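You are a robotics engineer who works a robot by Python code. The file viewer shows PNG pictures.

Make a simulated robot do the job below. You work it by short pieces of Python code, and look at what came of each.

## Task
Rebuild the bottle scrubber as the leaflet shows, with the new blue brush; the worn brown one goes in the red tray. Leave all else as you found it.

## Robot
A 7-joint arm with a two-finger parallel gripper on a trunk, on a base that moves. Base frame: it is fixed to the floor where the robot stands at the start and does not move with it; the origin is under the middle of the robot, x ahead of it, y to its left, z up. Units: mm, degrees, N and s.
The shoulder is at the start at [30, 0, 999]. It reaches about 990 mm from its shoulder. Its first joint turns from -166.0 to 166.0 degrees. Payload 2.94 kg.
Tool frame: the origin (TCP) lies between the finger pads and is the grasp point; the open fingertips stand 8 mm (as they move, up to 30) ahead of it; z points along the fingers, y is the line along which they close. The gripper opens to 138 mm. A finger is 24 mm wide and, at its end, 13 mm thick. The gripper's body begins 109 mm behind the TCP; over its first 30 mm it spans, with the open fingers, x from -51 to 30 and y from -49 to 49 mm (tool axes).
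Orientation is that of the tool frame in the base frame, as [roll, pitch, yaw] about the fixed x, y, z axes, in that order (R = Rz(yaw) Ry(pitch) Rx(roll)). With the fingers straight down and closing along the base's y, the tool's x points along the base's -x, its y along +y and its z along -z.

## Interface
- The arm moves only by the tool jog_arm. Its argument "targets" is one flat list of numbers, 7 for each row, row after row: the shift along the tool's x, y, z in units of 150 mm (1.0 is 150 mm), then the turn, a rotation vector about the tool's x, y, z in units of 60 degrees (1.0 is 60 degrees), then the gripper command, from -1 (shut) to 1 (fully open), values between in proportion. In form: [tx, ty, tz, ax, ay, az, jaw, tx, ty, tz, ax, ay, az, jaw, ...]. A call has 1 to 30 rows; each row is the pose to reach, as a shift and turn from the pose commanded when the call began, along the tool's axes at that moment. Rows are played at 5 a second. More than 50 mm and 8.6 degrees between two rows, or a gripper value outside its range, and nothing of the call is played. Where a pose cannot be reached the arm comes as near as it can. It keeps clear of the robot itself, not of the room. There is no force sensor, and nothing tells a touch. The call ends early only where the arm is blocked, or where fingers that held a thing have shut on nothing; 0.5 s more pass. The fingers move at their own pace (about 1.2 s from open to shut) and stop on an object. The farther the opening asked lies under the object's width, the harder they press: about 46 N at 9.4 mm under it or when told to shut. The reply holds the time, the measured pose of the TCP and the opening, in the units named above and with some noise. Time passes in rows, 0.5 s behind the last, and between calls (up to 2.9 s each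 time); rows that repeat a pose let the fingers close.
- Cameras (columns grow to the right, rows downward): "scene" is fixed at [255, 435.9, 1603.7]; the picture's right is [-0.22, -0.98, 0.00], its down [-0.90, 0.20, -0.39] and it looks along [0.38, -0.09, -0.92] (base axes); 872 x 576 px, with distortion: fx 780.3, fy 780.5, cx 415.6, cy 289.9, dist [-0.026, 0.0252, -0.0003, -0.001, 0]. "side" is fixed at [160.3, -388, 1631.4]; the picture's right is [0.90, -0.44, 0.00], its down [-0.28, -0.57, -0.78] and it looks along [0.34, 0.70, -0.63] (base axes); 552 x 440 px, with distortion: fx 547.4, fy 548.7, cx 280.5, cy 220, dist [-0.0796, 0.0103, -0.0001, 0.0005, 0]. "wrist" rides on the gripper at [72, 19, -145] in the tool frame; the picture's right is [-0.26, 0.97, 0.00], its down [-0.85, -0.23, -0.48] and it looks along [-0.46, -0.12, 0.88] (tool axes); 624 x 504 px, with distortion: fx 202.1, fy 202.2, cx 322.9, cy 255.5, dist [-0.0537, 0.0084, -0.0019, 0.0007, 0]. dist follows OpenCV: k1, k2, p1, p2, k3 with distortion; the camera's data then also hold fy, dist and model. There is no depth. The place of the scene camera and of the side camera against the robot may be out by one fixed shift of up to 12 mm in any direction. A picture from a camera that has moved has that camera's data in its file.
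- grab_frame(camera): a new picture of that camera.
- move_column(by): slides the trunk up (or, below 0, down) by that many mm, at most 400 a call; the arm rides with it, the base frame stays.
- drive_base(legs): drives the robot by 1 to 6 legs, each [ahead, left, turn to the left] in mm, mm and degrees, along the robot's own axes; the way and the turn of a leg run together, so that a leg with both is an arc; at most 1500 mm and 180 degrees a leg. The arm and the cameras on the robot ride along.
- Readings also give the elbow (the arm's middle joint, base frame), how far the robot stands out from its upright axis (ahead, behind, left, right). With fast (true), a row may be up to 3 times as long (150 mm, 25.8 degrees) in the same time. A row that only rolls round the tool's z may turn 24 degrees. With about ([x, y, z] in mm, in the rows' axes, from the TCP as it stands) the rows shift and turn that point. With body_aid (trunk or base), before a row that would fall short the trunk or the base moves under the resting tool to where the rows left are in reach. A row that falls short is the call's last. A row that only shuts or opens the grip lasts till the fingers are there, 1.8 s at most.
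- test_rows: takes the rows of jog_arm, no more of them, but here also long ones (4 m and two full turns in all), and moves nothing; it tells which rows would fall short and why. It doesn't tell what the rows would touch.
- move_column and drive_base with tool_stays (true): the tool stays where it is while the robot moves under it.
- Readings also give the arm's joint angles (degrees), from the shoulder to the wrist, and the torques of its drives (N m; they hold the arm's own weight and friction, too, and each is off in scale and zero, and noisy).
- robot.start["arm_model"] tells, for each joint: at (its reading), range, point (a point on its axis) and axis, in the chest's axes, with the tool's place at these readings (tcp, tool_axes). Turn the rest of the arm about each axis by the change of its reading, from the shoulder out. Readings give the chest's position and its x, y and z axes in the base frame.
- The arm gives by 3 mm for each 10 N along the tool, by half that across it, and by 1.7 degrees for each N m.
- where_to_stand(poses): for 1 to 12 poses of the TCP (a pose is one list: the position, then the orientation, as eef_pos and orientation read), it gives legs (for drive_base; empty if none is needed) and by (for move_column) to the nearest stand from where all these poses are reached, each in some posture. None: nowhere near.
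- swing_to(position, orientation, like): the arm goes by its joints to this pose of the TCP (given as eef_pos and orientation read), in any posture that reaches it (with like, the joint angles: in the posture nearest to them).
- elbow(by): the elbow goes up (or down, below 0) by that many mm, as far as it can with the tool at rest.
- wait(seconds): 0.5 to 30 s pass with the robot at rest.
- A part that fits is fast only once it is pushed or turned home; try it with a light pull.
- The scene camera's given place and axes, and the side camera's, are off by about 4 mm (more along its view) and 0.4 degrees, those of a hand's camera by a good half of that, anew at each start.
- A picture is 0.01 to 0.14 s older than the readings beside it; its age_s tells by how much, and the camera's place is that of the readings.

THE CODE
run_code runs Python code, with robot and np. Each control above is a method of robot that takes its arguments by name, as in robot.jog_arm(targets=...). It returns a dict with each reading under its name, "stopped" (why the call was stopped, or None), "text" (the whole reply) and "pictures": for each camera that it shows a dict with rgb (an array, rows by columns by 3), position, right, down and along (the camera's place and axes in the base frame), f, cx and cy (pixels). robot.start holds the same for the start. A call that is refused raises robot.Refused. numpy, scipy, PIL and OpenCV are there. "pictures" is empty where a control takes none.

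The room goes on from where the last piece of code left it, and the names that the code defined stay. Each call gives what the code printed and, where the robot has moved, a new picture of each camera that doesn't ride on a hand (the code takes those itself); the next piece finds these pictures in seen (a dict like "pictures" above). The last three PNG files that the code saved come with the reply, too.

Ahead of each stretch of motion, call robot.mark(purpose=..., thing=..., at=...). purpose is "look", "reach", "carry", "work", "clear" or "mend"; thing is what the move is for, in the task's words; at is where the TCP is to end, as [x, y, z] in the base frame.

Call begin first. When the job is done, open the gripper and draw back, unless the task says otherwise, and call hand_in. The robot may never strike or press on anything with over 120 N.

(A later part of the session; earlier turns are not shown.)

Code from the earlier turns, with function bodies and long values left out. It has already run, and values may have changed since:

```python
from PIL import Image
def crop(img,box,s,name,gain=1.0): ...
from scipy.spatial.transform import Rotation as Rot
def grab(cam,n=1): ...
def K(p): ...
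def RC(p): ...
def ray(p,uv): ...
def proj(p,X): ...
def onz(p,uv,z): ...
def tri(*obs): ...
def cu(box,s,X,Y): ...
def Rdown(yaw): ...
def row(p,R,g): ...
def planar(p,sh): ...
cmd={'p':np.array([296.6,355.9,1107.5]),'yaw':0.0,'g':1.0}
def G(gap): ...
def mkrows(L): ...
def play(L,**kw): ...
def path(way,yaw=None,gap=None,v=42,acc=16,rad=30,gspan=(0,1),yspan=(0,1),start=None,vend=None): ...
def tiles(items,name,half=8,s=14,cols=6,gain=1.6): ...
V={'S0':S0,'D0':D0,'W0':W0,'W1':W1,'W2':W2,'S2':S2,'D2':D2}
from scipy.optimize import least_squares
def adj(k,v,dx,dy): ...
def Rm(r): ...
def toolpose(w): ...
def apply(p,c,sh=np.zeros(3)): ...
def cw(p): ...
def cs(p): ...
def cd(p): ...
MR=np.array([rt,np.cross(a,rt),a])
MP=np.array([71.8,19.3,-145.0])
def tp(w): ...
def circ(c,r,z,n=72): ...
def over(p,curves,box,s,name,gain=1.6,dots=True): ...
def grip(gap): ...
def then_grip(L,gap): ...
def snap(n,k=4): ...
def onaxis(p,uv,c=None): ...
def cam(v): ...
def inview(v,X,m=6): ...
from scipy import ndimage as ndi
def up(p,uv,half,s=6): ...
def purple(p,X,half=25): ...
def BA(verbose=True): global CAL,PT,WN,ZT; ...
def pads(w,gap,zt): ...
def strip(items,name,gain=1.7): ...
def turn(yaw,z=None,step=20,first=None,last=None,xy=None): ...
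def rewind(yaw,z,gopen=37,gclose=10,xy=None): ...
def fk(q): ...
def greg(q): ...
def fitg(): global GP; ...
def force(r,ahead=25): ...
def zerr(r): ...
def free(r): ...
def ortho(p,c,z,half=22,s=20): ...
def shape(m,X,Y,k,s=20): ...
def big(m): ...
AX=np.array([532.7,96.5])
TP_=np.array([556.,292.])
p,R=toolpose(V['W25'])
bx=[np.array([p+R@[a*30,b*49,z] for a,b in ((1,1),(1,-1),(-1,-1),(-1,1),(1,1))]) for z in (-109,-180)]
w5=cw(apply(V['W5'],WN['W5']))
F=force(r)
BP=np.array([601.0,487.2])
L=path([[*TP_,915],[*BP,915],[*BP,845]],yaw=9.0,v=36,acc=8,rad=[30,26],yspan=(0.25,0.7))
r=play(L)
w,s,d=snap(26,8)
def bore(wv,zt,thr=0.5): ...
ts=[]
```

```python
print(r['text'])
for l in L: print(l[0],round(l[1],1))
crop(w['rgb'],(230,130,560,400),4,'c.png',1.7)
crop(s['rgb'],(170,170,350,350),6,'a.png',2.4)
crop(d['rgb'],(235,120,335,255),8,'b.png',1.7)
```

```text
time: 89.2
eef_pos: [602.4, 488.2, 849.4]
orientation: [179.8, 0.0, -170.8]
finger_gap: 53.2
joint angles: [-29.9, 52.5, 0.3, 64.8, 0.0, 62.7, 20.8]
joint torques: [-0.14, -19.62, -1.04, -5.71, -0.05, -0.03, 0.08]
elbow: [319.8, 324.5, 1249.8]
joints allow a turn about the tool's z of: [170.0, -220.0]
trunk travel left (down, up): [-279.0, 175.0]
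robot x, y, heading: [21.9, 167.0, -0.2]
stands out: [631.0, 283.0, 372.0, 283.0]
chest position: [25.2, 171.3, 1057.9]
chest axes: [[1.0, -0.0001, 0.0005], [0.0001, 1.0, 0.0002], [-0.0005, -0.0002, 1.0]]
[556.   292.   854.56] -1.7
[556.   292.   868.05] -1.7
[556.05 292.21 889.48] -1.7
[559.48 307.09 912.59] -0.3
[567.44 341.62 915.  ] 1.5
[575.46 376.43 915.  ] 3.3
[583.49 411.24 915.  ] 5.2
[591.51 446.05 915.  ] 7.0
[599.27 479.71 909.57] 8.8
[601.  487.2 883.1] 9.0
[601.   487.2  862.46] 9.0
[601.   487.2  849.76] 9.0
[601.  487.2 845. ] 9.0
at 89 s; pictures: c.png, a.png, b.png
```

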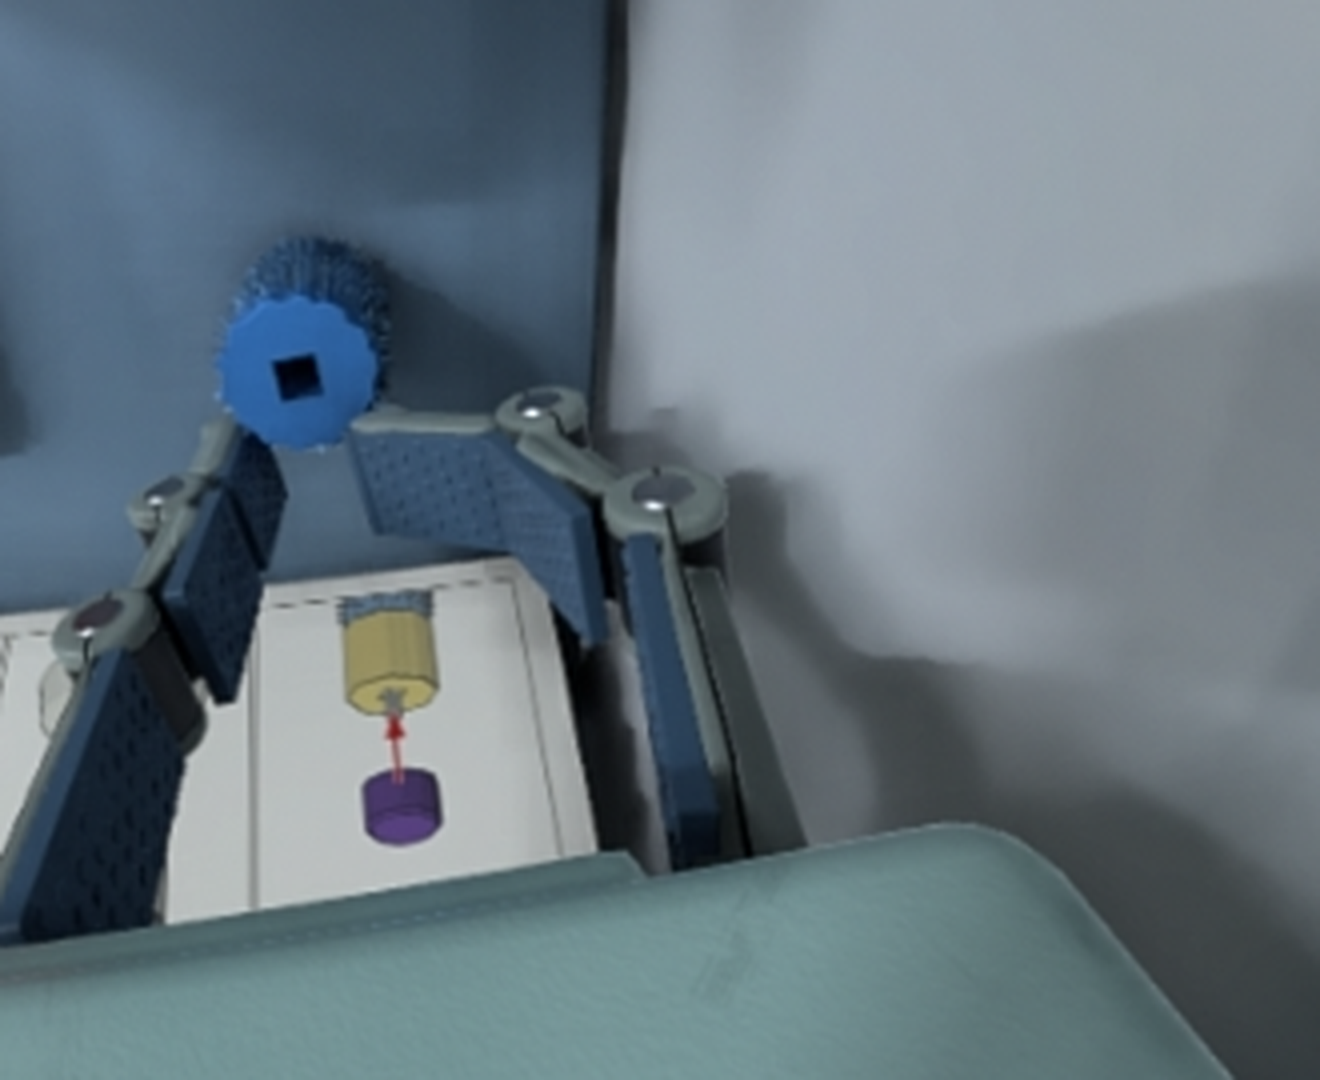

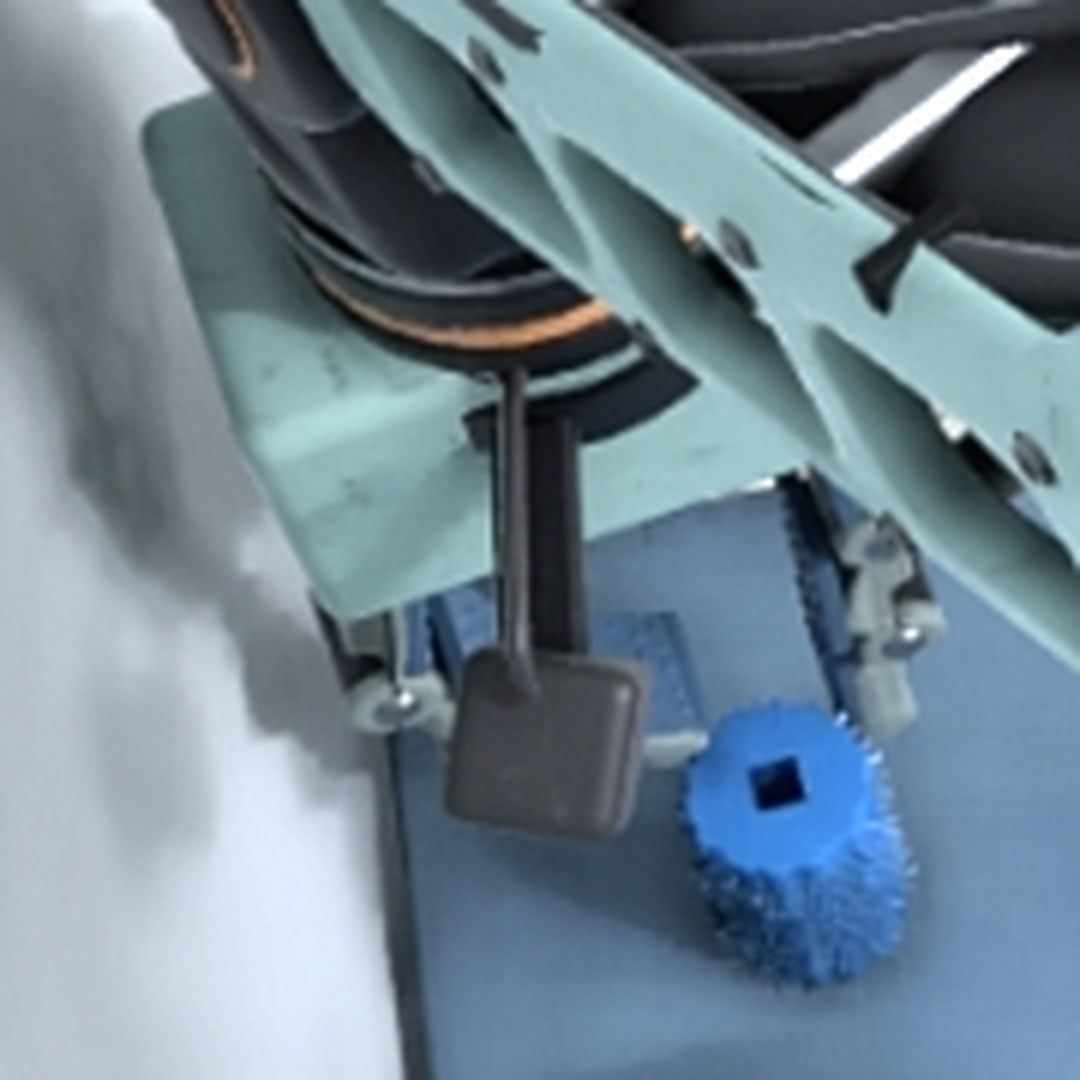

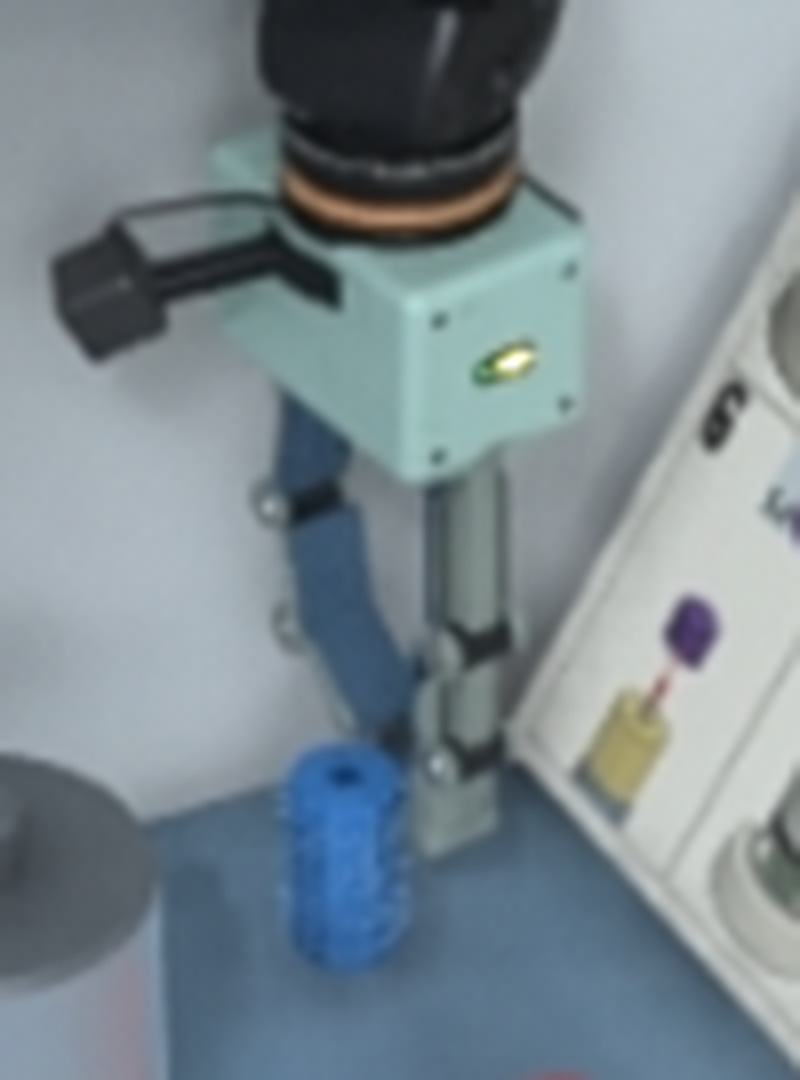

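```python
print('tip near',tri((w,cu((230,130),4,348,432)),(s,cu((170,170),6,708,735))))
print('tip far',tri((w,cu((230,130),4,376,535)),(s,cu((170,170),6,673,612))))
B=tri((w,cu((230,130),4,296,377)),(s,cu((170,170),6,778,783)),(d,cu((235,120),8,345,775)));print('bore',B)
print('right tip',tri((w,cu((230,130),4,243,420)),(s,cu((170,170),6,848,735))))
c=B[0]
cur=[circ(c,16,c[2]),circ(c,17,779),circ(c,18,c[2])]
over(w,cur,(260,170,390,290),8,'c.png',1.7);over(d,cur,(255,180,315,250),12,'b.png',1.7);over(s,cur,(250,250,340,345),10,'a.png',2.2)
```

```text
tip near (array([592.29, 486.6 , 842.63]), [np.float64(0.7564330771318363), np.float64(0.7564330771316718)])
tip far (array([615.32, 489.4 , 845.71]), [np.float64(0.8566117080090259), np.float64(0.8566117080089716)])
bore (array([581.48, 476.83, 839.44]), [np.float64(0.41390405793274176), np.float64(0.4933268759454078), np.float64(0.1918756786755781)])
right tip (array([592.19, 463.28, 830.83]), [np.float64(0.6780753229269593), np.float64(0.6780753229270393)])
at 89 s; pictures: c.png, b.png, a.png
```

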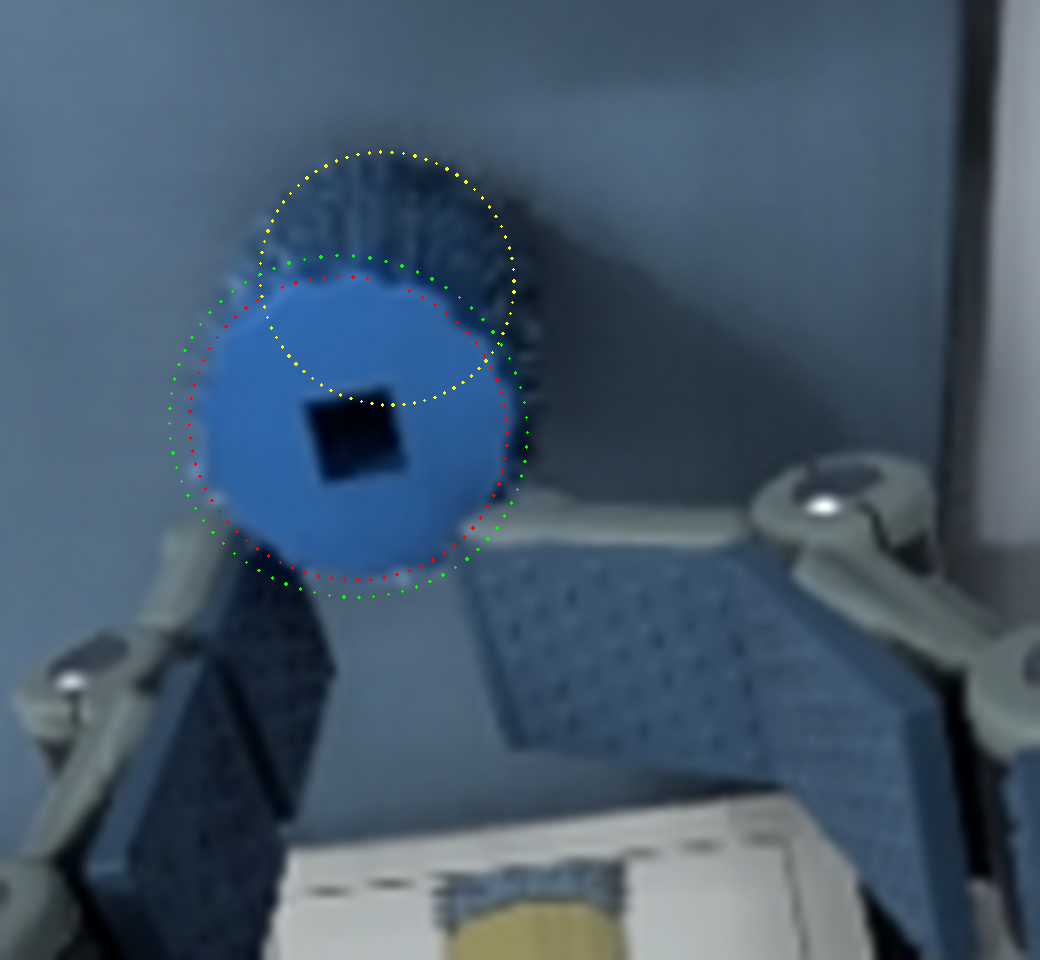

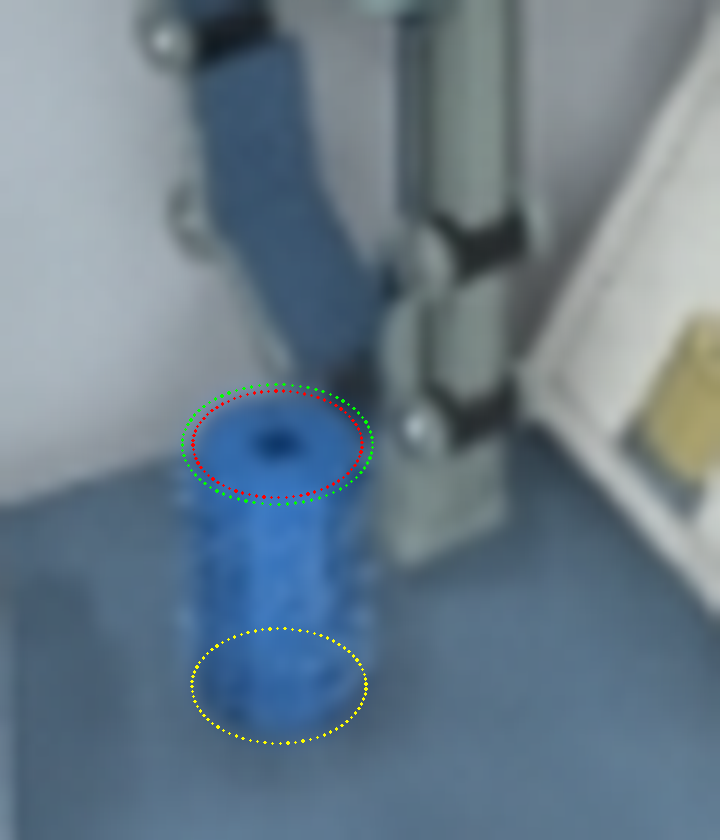

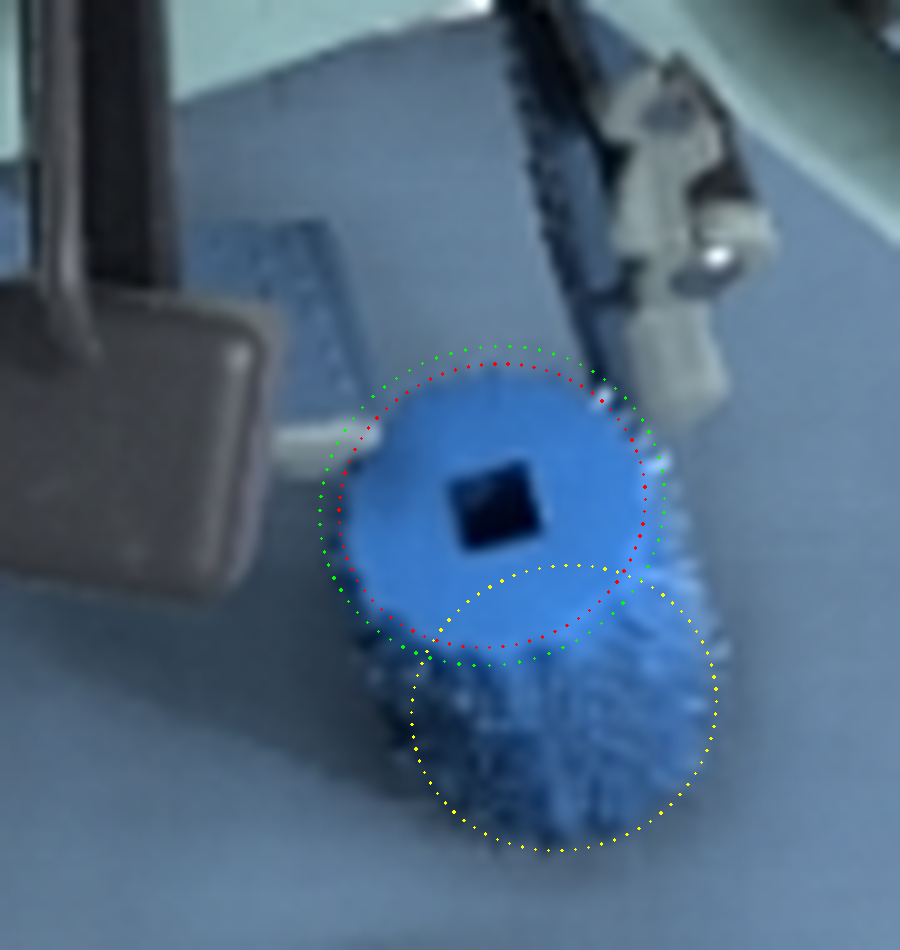

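```python
robot.mark(purpose='mend',thing='new blue brush',at=[581,477,890])
g=cmd['g']
L=[(np.array(p,float),9.0,g) for p in [(601.2,486,849),(601.5,483.5,853),(602.2,479.5,857.5),(603,474.5,861.5),(603.8,469,865),(604.5,464.5,868.5),(604.8,462.5,873),(604,462.5,880)]]
L+=[(np.array(p,float),9.0,G(62)) for p in [(598,466,887),(589,472,890),(583,476,890),(581,477,890)]]
r=play(L); print(force(r),zerr(r))
w,s,d=snap(27,8)
strip([(w,(250,140,400,300),5),(d,(250,170,320,255),8)],'c.png')
```

```text
t 90.4 cmd [581. 477. 890.] 9.0 | err [ 24.3  -7.6 -23.1] [179.8, 0.0, -170.8] gap 51.3 
   q [-28.3, 49.8, 0.3, 66.9, 0.0, 63.2, 19.3] tau [0.26, -22.3, 0.33, -7.69, 0.19, 0.24, -0.11]
STOPPED time: 90.4
eef_pos: [605.3, 469.4, 866.9]
orientation: [179.8, 0.0, -170.8]
finger_gap: 51.3
joint angles: [-28.3, 49.8, 0.3, 66.9, 0.0, 63.2, 19.3]
joint torques: [0.26, -22.3, 0.33, -7.69, 0.19, 0.24, -0.11]
elbow: [315.4, 313.5, 1264.2]
joints allow a turn about the tool's z of: [170.0, -220.0]
trunk travel left (down, up): [-279.0, 175.0]
robot x, y, heading: [21.9, 167.0, -0.2]
stands out: [632.0, 283.0, 350.0, 283.0]
chest position: [25.3, 171.3, 1058.0]
chest axes: [[1.0, 0.0, 0.0003], [0.0, 1.0, 0.0003], [-0.0003, -0.0003, 1.0]]
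stopped in row 6: the held thing left the tool; the commanded pose is now the measured one
[ 1.17 -0.49  1.2  -0.09] [ 23.22  -7.51 -23.54]
27 tool [605.58 468.77 866.66] [ 0.36 -0.08  9.24]
at 90 s; pictures: scene, side, c.png
```

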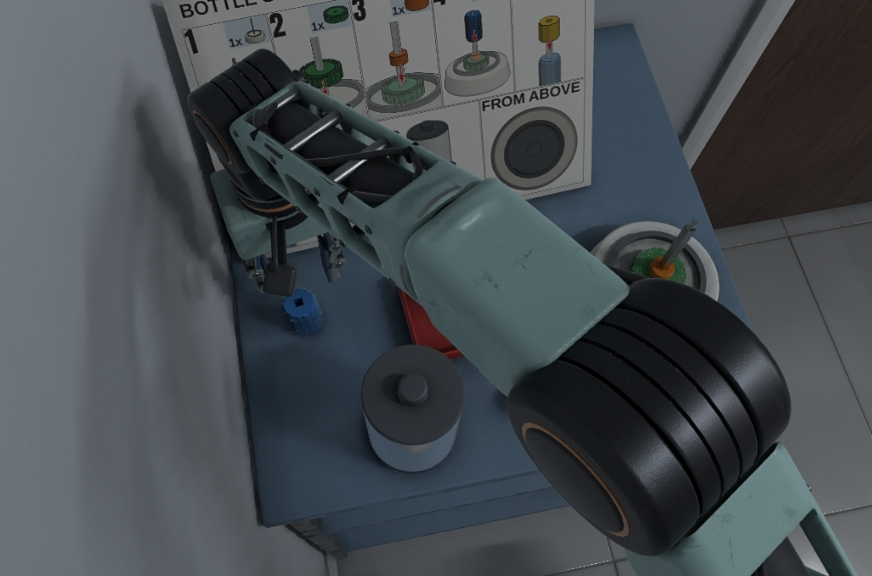

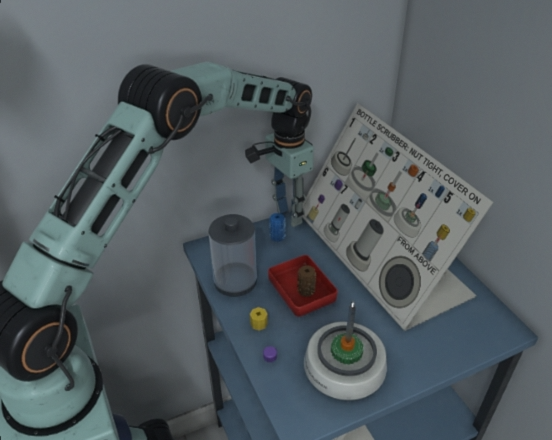

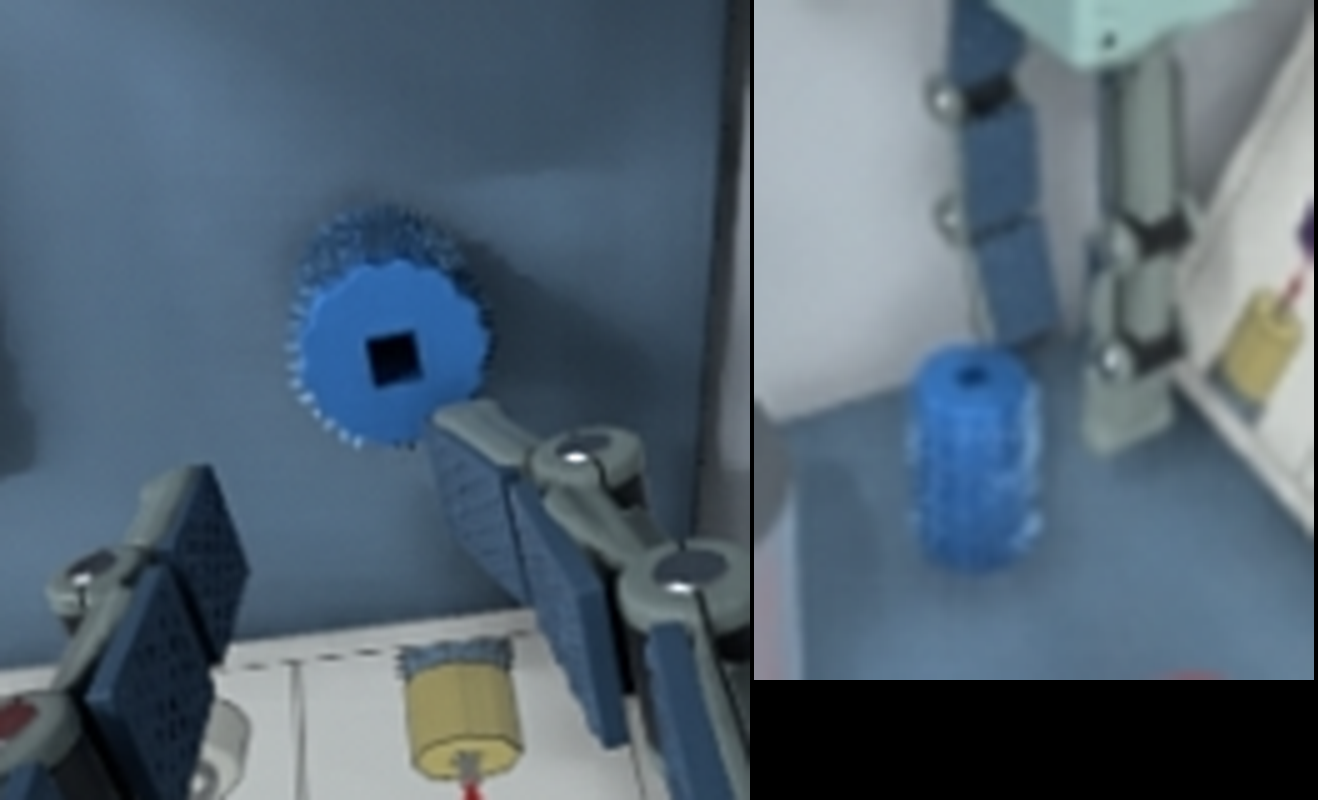

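```python
def mkrows(L):
    E=cmd.get('E',np.eye(3)); R=E@Rdown(cmd['yaw']); T=[]
    for p,yaw,g in L:
        rv=[0,0,-(yaw-cmd['yaw'])/60] if 'E' not in cmd else list(Rot.from_matrix(R.T@Rdown(yaw)).as_rotvec(degrees=True)/60)
        T+=list(R.T@(np.array(p,float)-cmd['p'])/150)+rv+[g]
    return [float(x) for x in T]
_play=play
def play(L,**kw):
    r=_play(L,**kw); cmd.pop('E',None); print('   F',force(r),'fkerr',zerr(r)); return r
cmd.update(p=np.array([605.1,469.2,866.7]),yaw=9.22,g=G(51),E=Rot.from_euler('xy',[0.24,-0.03],degrees=True).as_matrix())
g=cmd['g']
L=[(np.array(p,float),9.0,g) for p in [(605.5,465.5,868.5),(606,461.5,871.5),(605.5,460,877)]]
L+=[(np.array(p,float),9.0,G(62)) for p in [(601,463,885),(592,470,889),(584,475,890),(580.5,477,890)]]
r=play(L)
w,s,d=snap(28,8)
strip([(w,(250,140,400,300),5),(d,(250,170,320,255),8)],'c.png')
from scipy.optimize import minimize
def sqfit(p,c,z,ang,rng=3):
    t,X,Y=ortho(p,c,z); l=ndi.gaussian_filter(np.log(np.maximum(t@[.3,.59,.11],0)+12),3)
    def at(x,y): return ndi.map_coordinates(l,[(22-x)*20-.5,(22-y)*20-.5],order=1)
    def cost(a):
        tot=0; u=np.linspace(-3.2,3.2,17)
        for k in range(4):
            th=np.radians(a[3]+90*k); n=np.array([np.cos(th),np.sin(th)]); f=lambda dd: at(a[0]+n[0]*dd-n[1]*u,a[1]+n[1]*dd+n[0]*u)
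            tot+=(f(a[2]/2+.6)-f(a[2]/2-.6)).mean()
        return -tot
    st=sorted(([x0,y0,8.3,ang] for x0 in np.arange(-rng,rng+.1,.75) for y0 in np.arange(-rng,rng+.1,.75)),key=cost)[:3]
    best=min((minimize(cost,a,method='Nelder-Mead',options={'initial_simplex':np.array(a)+np.vstack([np.zeros(4),np.diag([.4,.4,.3,3])])}) for a in st),key=lambda o:o.fun)
    return best.x+[c[0],c[1],0,0]
for v in ('S26','W26','S27','W27','W28'): print(v,sqfit(cam(v),[581,477],839.3,9))
print('S0',sqfit(cam('S0'),[601,487],839.3,9))
```

```text
t 92.2 cmd [580.5 477.  890. ] 9.0 | err [-0.6 -0.5 -1.5] [179.9, 0.0, -170.8] gap 62.1 
   q [-30.0, 45.2, 0.4, 71.5, -0.1, 63.3, 21.1] tau [0.14, -22.69, -0.39, -8.45, 0.12, 0.12, -0.01]
   F [ 0.54 -0.13 -0.6   0.02] fkerr [-1.22  0.12 -0.38]
28 tool [579.71 476.44 889.5 ] [0.21 0.06 9.11]
S26 [581.24 476.69   7.86   4.78]
W26 [581.74 477.51   8.05   4.48]
S27 [579.58 477.54   7.74   5.35]
W27 [581.79 477.93   7.84   5.74]
W28 [579.38 478.84   7.77   5.22]
S0 [601.04 486.97   7.92  10.36]
at 92 s; pictures: scene, side, c.png
```

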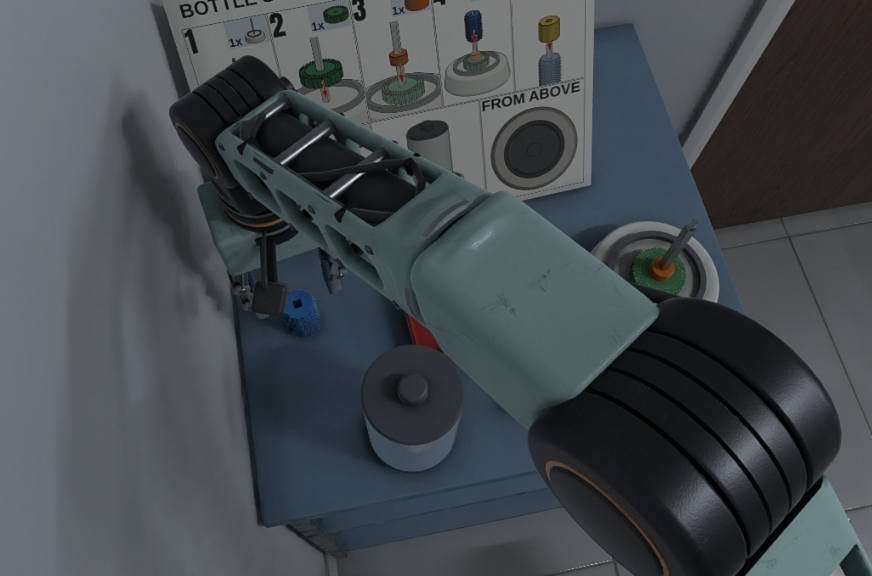

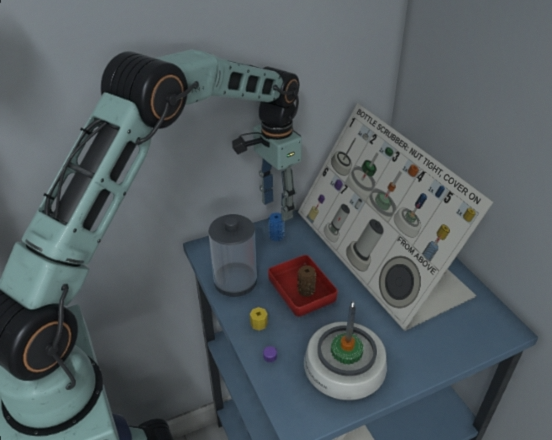

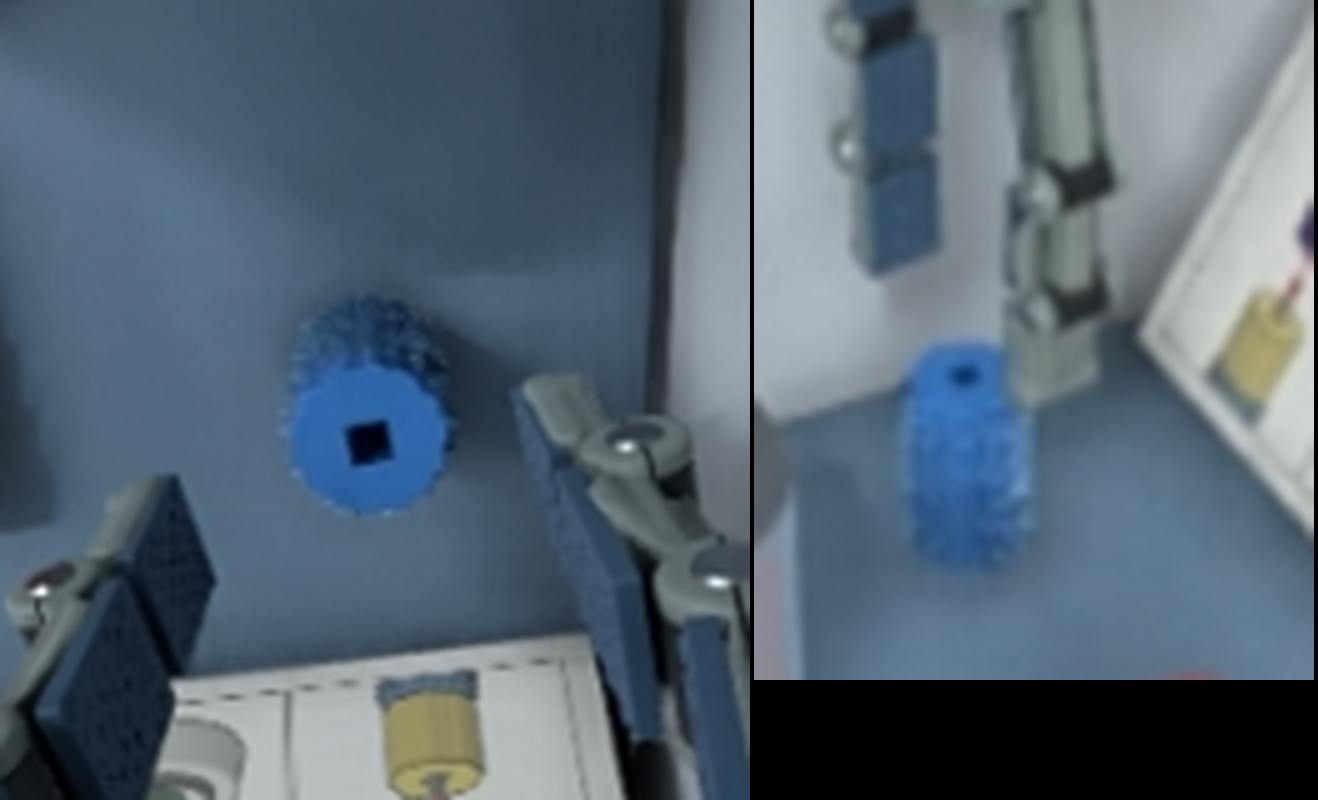

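```python
print(sqfit(cam('S28'),[580,478],839.3,5))
def inhand(wv):
    q=dict(wv); R=Rdown(0); q['position']=R@MP; q['right'],q['down'],q['along']=MR@R.T; return cw(q)
BP=np.array([579.7,479.3])
robot.mark(purpose='reach',thing='new blue brush',at=[579.7,479.3,845.5])
r=play(path([[*BP,876],[*BP,845.5]],yaw=5.0,gap=52,v=12,acc=6,rad=6,gspan=(.6,1)))
w,s,d=snap(29,8); a=sqfit(inhand(V['W29']),[0,0],-6,0); print(a)
if abs(a[0]-.7)<1.5 and abs(a[1])<2.5:
    r=play(grip(24)); w,s,d=snap(30,8); print(sqfit(inhand(V['W30']),[0,0],-6,0))
print(sqfit(inhand(V['W25']),[0,0],-6,0))
strip([(cam('W25'),(260,160,390,300),5),(w,(260,160,390,300),5)],'c.png')
```

```text
[578.29 479.17   8.06   5.58]
t 93.7 cmd [579.7 479.3 845.5] 5.0 | err [-1.4  0.3 -0.2] [180.0, -0.3, -174.8] gap 52.0 
   q [-30.7, 48.7, -0.4, 72.8, 0.7, 58.7, 24.9] tau [0.25, -24.08, -0.52, -7.83, 0.18, -0.04, 0.03]
   F [ 0.31 -0.32 -0.38  0.06] fkerr [-1.23  0.75 -0.38]
29 tool [579.49 480.24 844.28] [0.17 0.15 5.23]
[ 0.48 -0.08  8.1  -0.2 ]
t 94.7 cmd [579.7 479.3 845.5] 5.0 | err [-1.5  0.  -0.1] [-180.0, -0.1, -174.8] gap 35.8 
   q [-30.8, 48.5, -0.5, 73.1, 0.5, 58.4, 25.1] tau [-0.26, -22.74, -0.32, -7.45, 0.09, -0.03, -0.02]
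   F [ 0.33 -0.44  1.25 -0.01] fkerr [-0.91  0.08  0.09]
30 tool [579.09 480.36 844.99] [-0.05 -0.22  5.12]
[ 0.85 -0.25  8.25 -0.  ]
[ 0.7  -0.    8.15  0.  ]
at 95 s; pictures: scene, side, c.png
```

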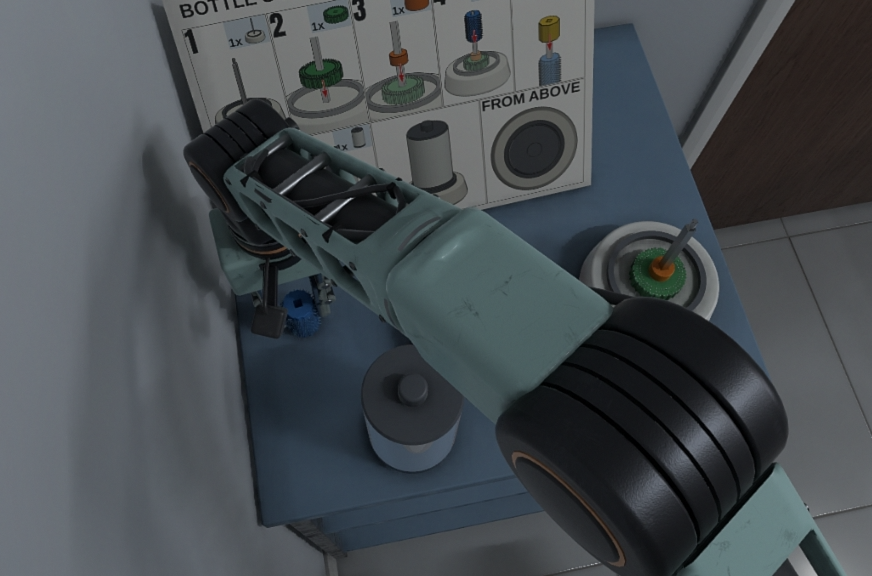

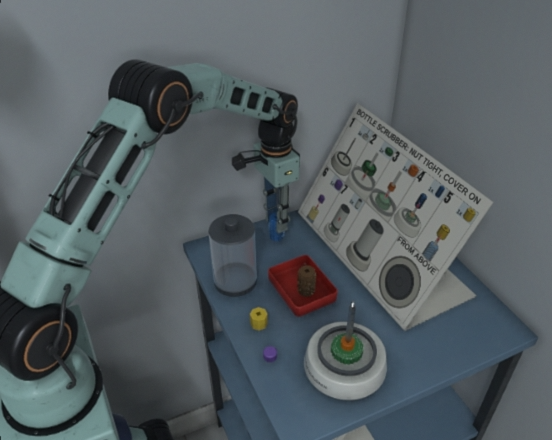

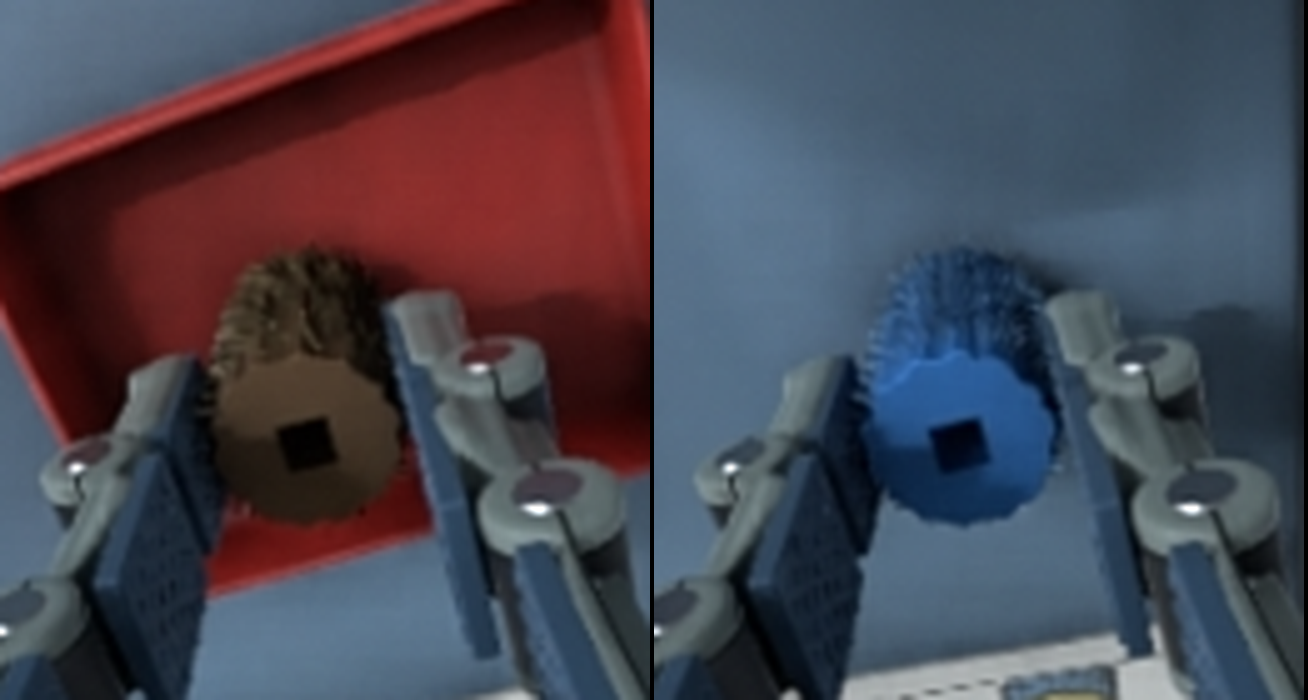

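```python
AXT=np.array([532.7,96.5]); OFF=np.array([0.8,-0.2]); AX=AXT+OFF
robot.mark(purpose='carry',thing='new blue brush',at=[532.7,96.5,1031])
r=play(path([[BP[0]-1,BP[1]-2,935],[543,185,1062],[*AX,1062],[*AX,1032]],yaw=-1.6,v=38,acc=6,rad=[45,45,16],yspan=(.2,.7)))
w,s,d=snap(31,10)
def sqfit2(p,c,z,a0):
    # blurred-square model on the raw pixels
    uv=proj(p,[c[0],c[1],z])[0]; U=np.array([(u,v) for u in range(int(uv[0])-12,int(uv[0])+13) for v in range(int(uv[1])-12,int(uv[1])+13)])
    Q=np.array([onz(p,u,z)[:2] for u in U]); k=np.hypot(*(Q-c[:2]).T)<8.3; Q=Q[k]; I=(p['rgb']@[.3,.59,.11])[U[k,1],U[k,0]]
    from scipy.special import erf
    def f(a):
        th=np.radians(a[3]); D=Q-a[:2]; x=D@[np.cos(th),np.sin(th)]; y=D@[-np.sin(th),np.cos(th)]
        m=.25*(1+erf((a[2]/2-abs(x))/a[4]))*(1+erf((a[2]/2-abs(y))/a[4]))
        A=np.c_[m,m*x,m*y,1-m,(1-m)*x,(1-m)*y,(1-m)*x*y,(1-m)*x*x,(1-m)*y*y]
        return A@np.linalg.lstsq(A,I,rcond=None)[0]-I
    return least_squares(f,[c[0],c[1],8.6,a0+1,.6]).x
for v in ('W21','W22','W25','W29','W30','W31'): print(v,sqfit2(inhand(V[v]),np.array([.7,0]),-6,0))
def sq(c,a,z,ang): return np.array([[c[0]+a/2**.5*np.cos(np.radians(ang+45+90*k)),c[1]+a/2**.5*np.sin(np.radians(ang+45+90*k)),z] for k in range(5)])
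c=[532.9,96.4]
cur=[circ(c,2.5,955,12),sq(c,8,944,-1.5),sq(c,8,855,-1.5),circ(c,17,966),sq(c,8.6,1026,-1.5)]
over(s,cur,(640,160,750,290),8,'a.png',1.9);over(d,cur,(320,245,390,360),9,'b.png',1.5)
strip([(cam('W25'),(260,160,390,300),5),(w,(260,160,390,300),5)],'c.png')
```

```text
t 99.0 cmd [ 533.5   96.3 1032. ] -1.6 | err [-1.2  0.1 -1.6] [179.9, -0.3, 178.6] gap 35.8 
   q [1.0, 18.3, -9.9, 91.8, 3.4, 70.5, -10.1] tau [-0.03, -16.8, -1.09, -8.44, 0.2, 0.02, 0.0]
   F [ 0.06 -0.53  0.08  0.04] fkerr [-0.84  0.34 -0.38]
31 tool [ 533.02   96.3  1030.61] [ 0.03  0.15 -1.43]
W21 [ 1.04 -0.11  8.71  1.05  0.84]
W22 [ 0.99  0.06  8.52 -0.04  0.76]
W25 [ 0.8  -0.06  8.67  0.19  0.7 ]
W29 [ 0.52 -0.07  8.59 -0.2   0.8 ]
W30 [ 0.93 -0.24  8.64 -0.51  0.72]
W31 [ 0.9  -0.23  8.6  -0.65  0.73]
at 99 s; pictures: scene, side, a.png, b.png, c.png
```

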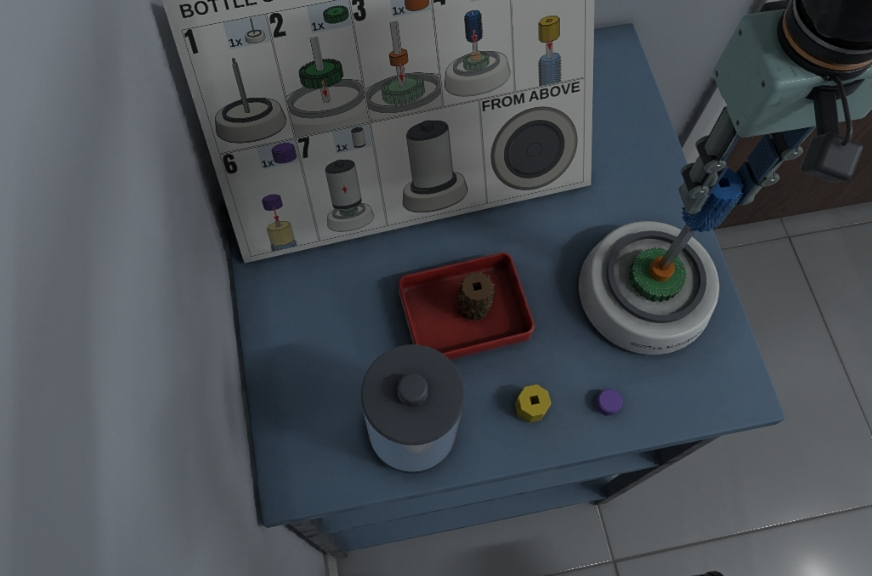

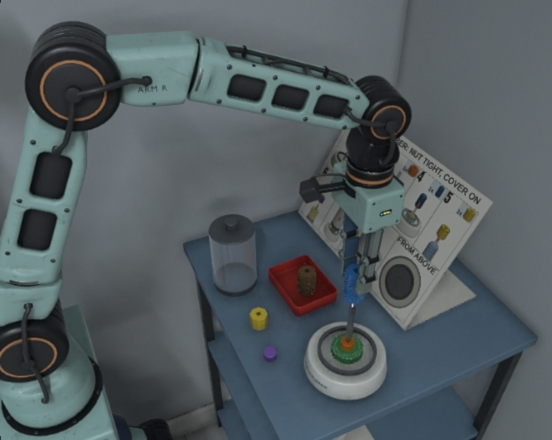

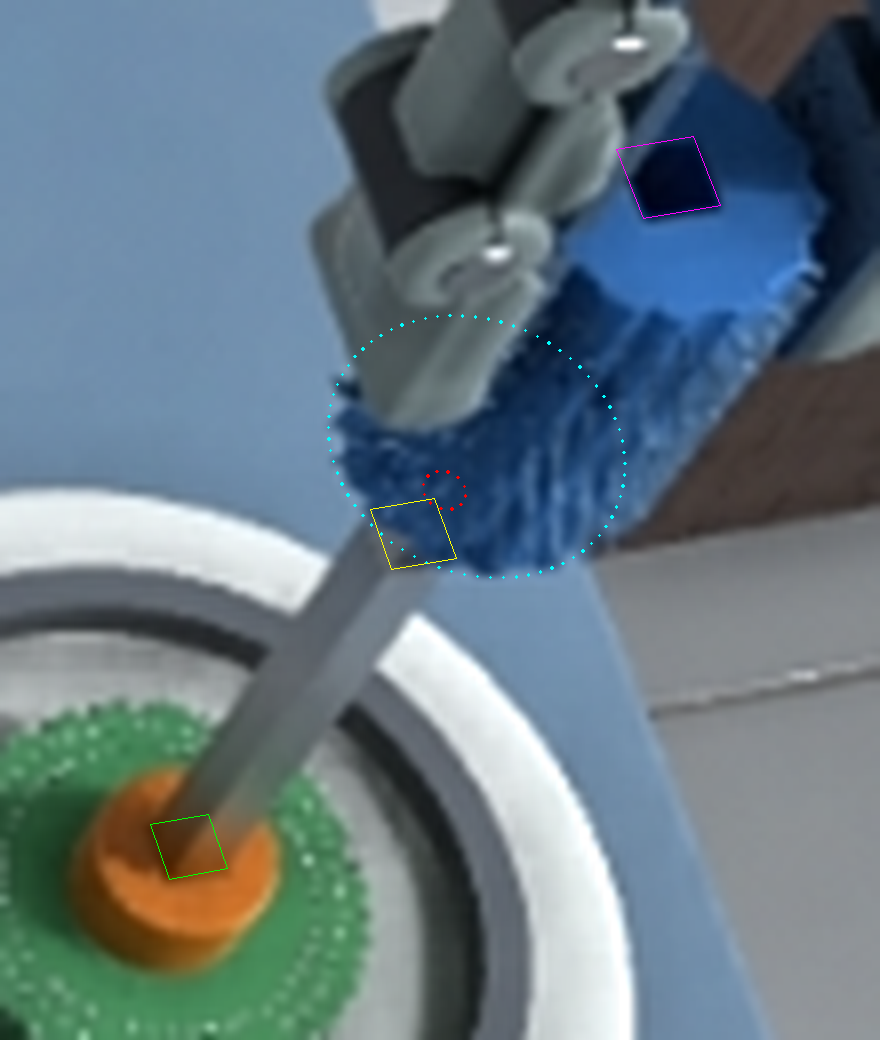

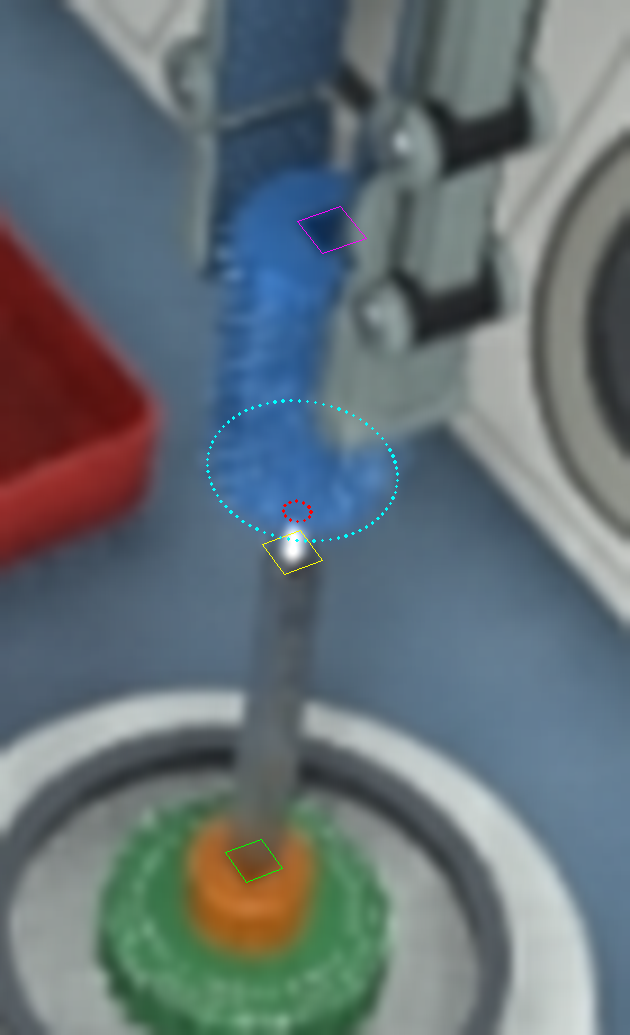

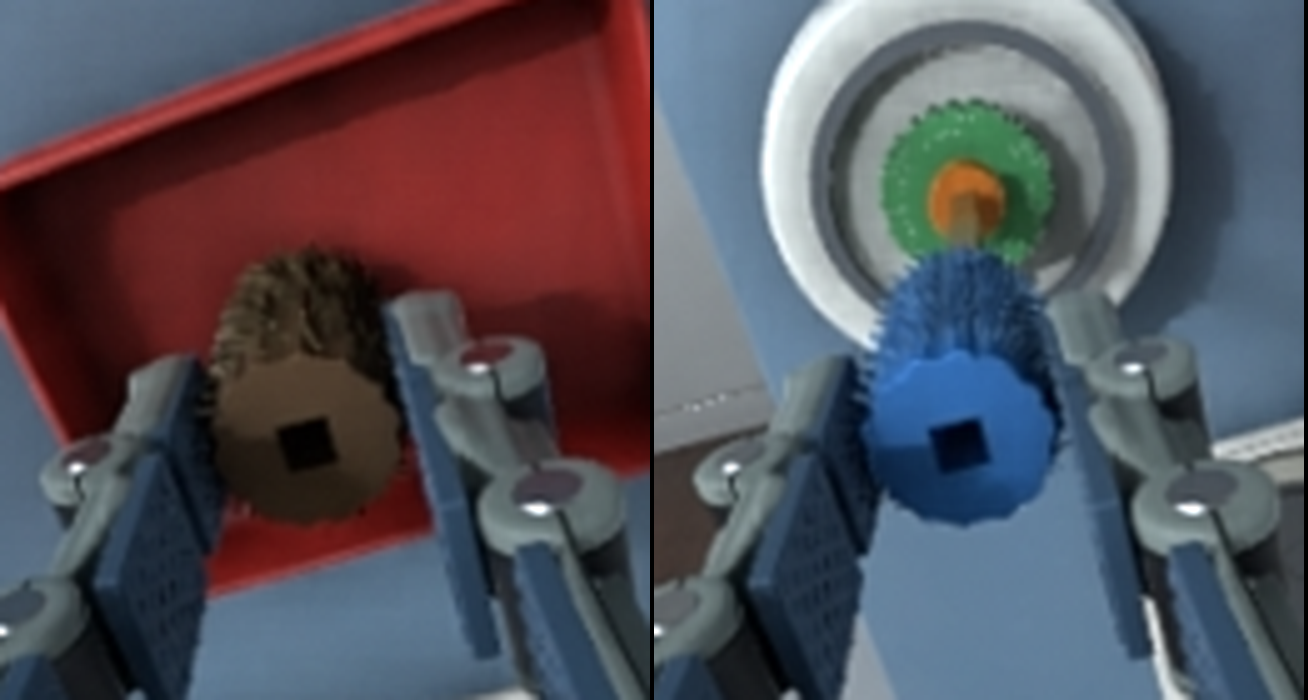

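```python
AX=np.array([533.65,96.45])
robot.mark(purpose='carry',thing='new blue brush',at=[532.7,96.5,921])
r=play(path([[*AX,1026],[*AX,1005.5]],yaw=-1.1,v=6,acc=2.5,rad=2,yspan=(0,.4)))
if force(r)[2]<4 and zerr(r)[2]<0.8:
    r=play(path([[*AX,923]],v=14,acc=4))
w,s,d=snap(32,6)
strip([(s,(620,170,760,310),5),(d,(315,255,395,375),6)],'a.png',1.8)
strip([(cam('W24'),(260,160,390,300),5),(w,(260,160,390,300),5)],'c.png')
```

```text
t 100.6 cmd [ 533.65   96.45 1005.5 ] -1.1 | err [-0.45  0.85 -1.4 ] [179.9, -0.2, 179.0] gap 35.8 
   q [1.2, 19.4, -9.7, 94.6, 3.6, 66.4, -10.8] tau [-0.43, -16.79, -0.99, -8.37, 0.03, 0.27, -0.04]
   F [ 0.85 -0.47 -0.68 -0.03] fkerr [-0.48 -0.55  0.35]
t 102.8 cmd [533.65  96.45 923.  ] -1.1 | err [-0.15  0.65  0.2 ] [179.9, 0.1, 178.9] gap 35.8 
   q [1.7, 24.6, -9.0, 101.4, 4.8, 54.3, -11.7] tau [0.41, -16.98, -0.67, -6.51, 0.05, 0.51, -0.02]
   F [ 1.71 -0.8   1.12 -0.01] fkerr [-0.56  0.42  0.94]
32 tool [533.03  97.24 923.84] [ 0.12 -0.06 -0.93]
at 103 s; pictures: scene, side, a.png, c.png
```

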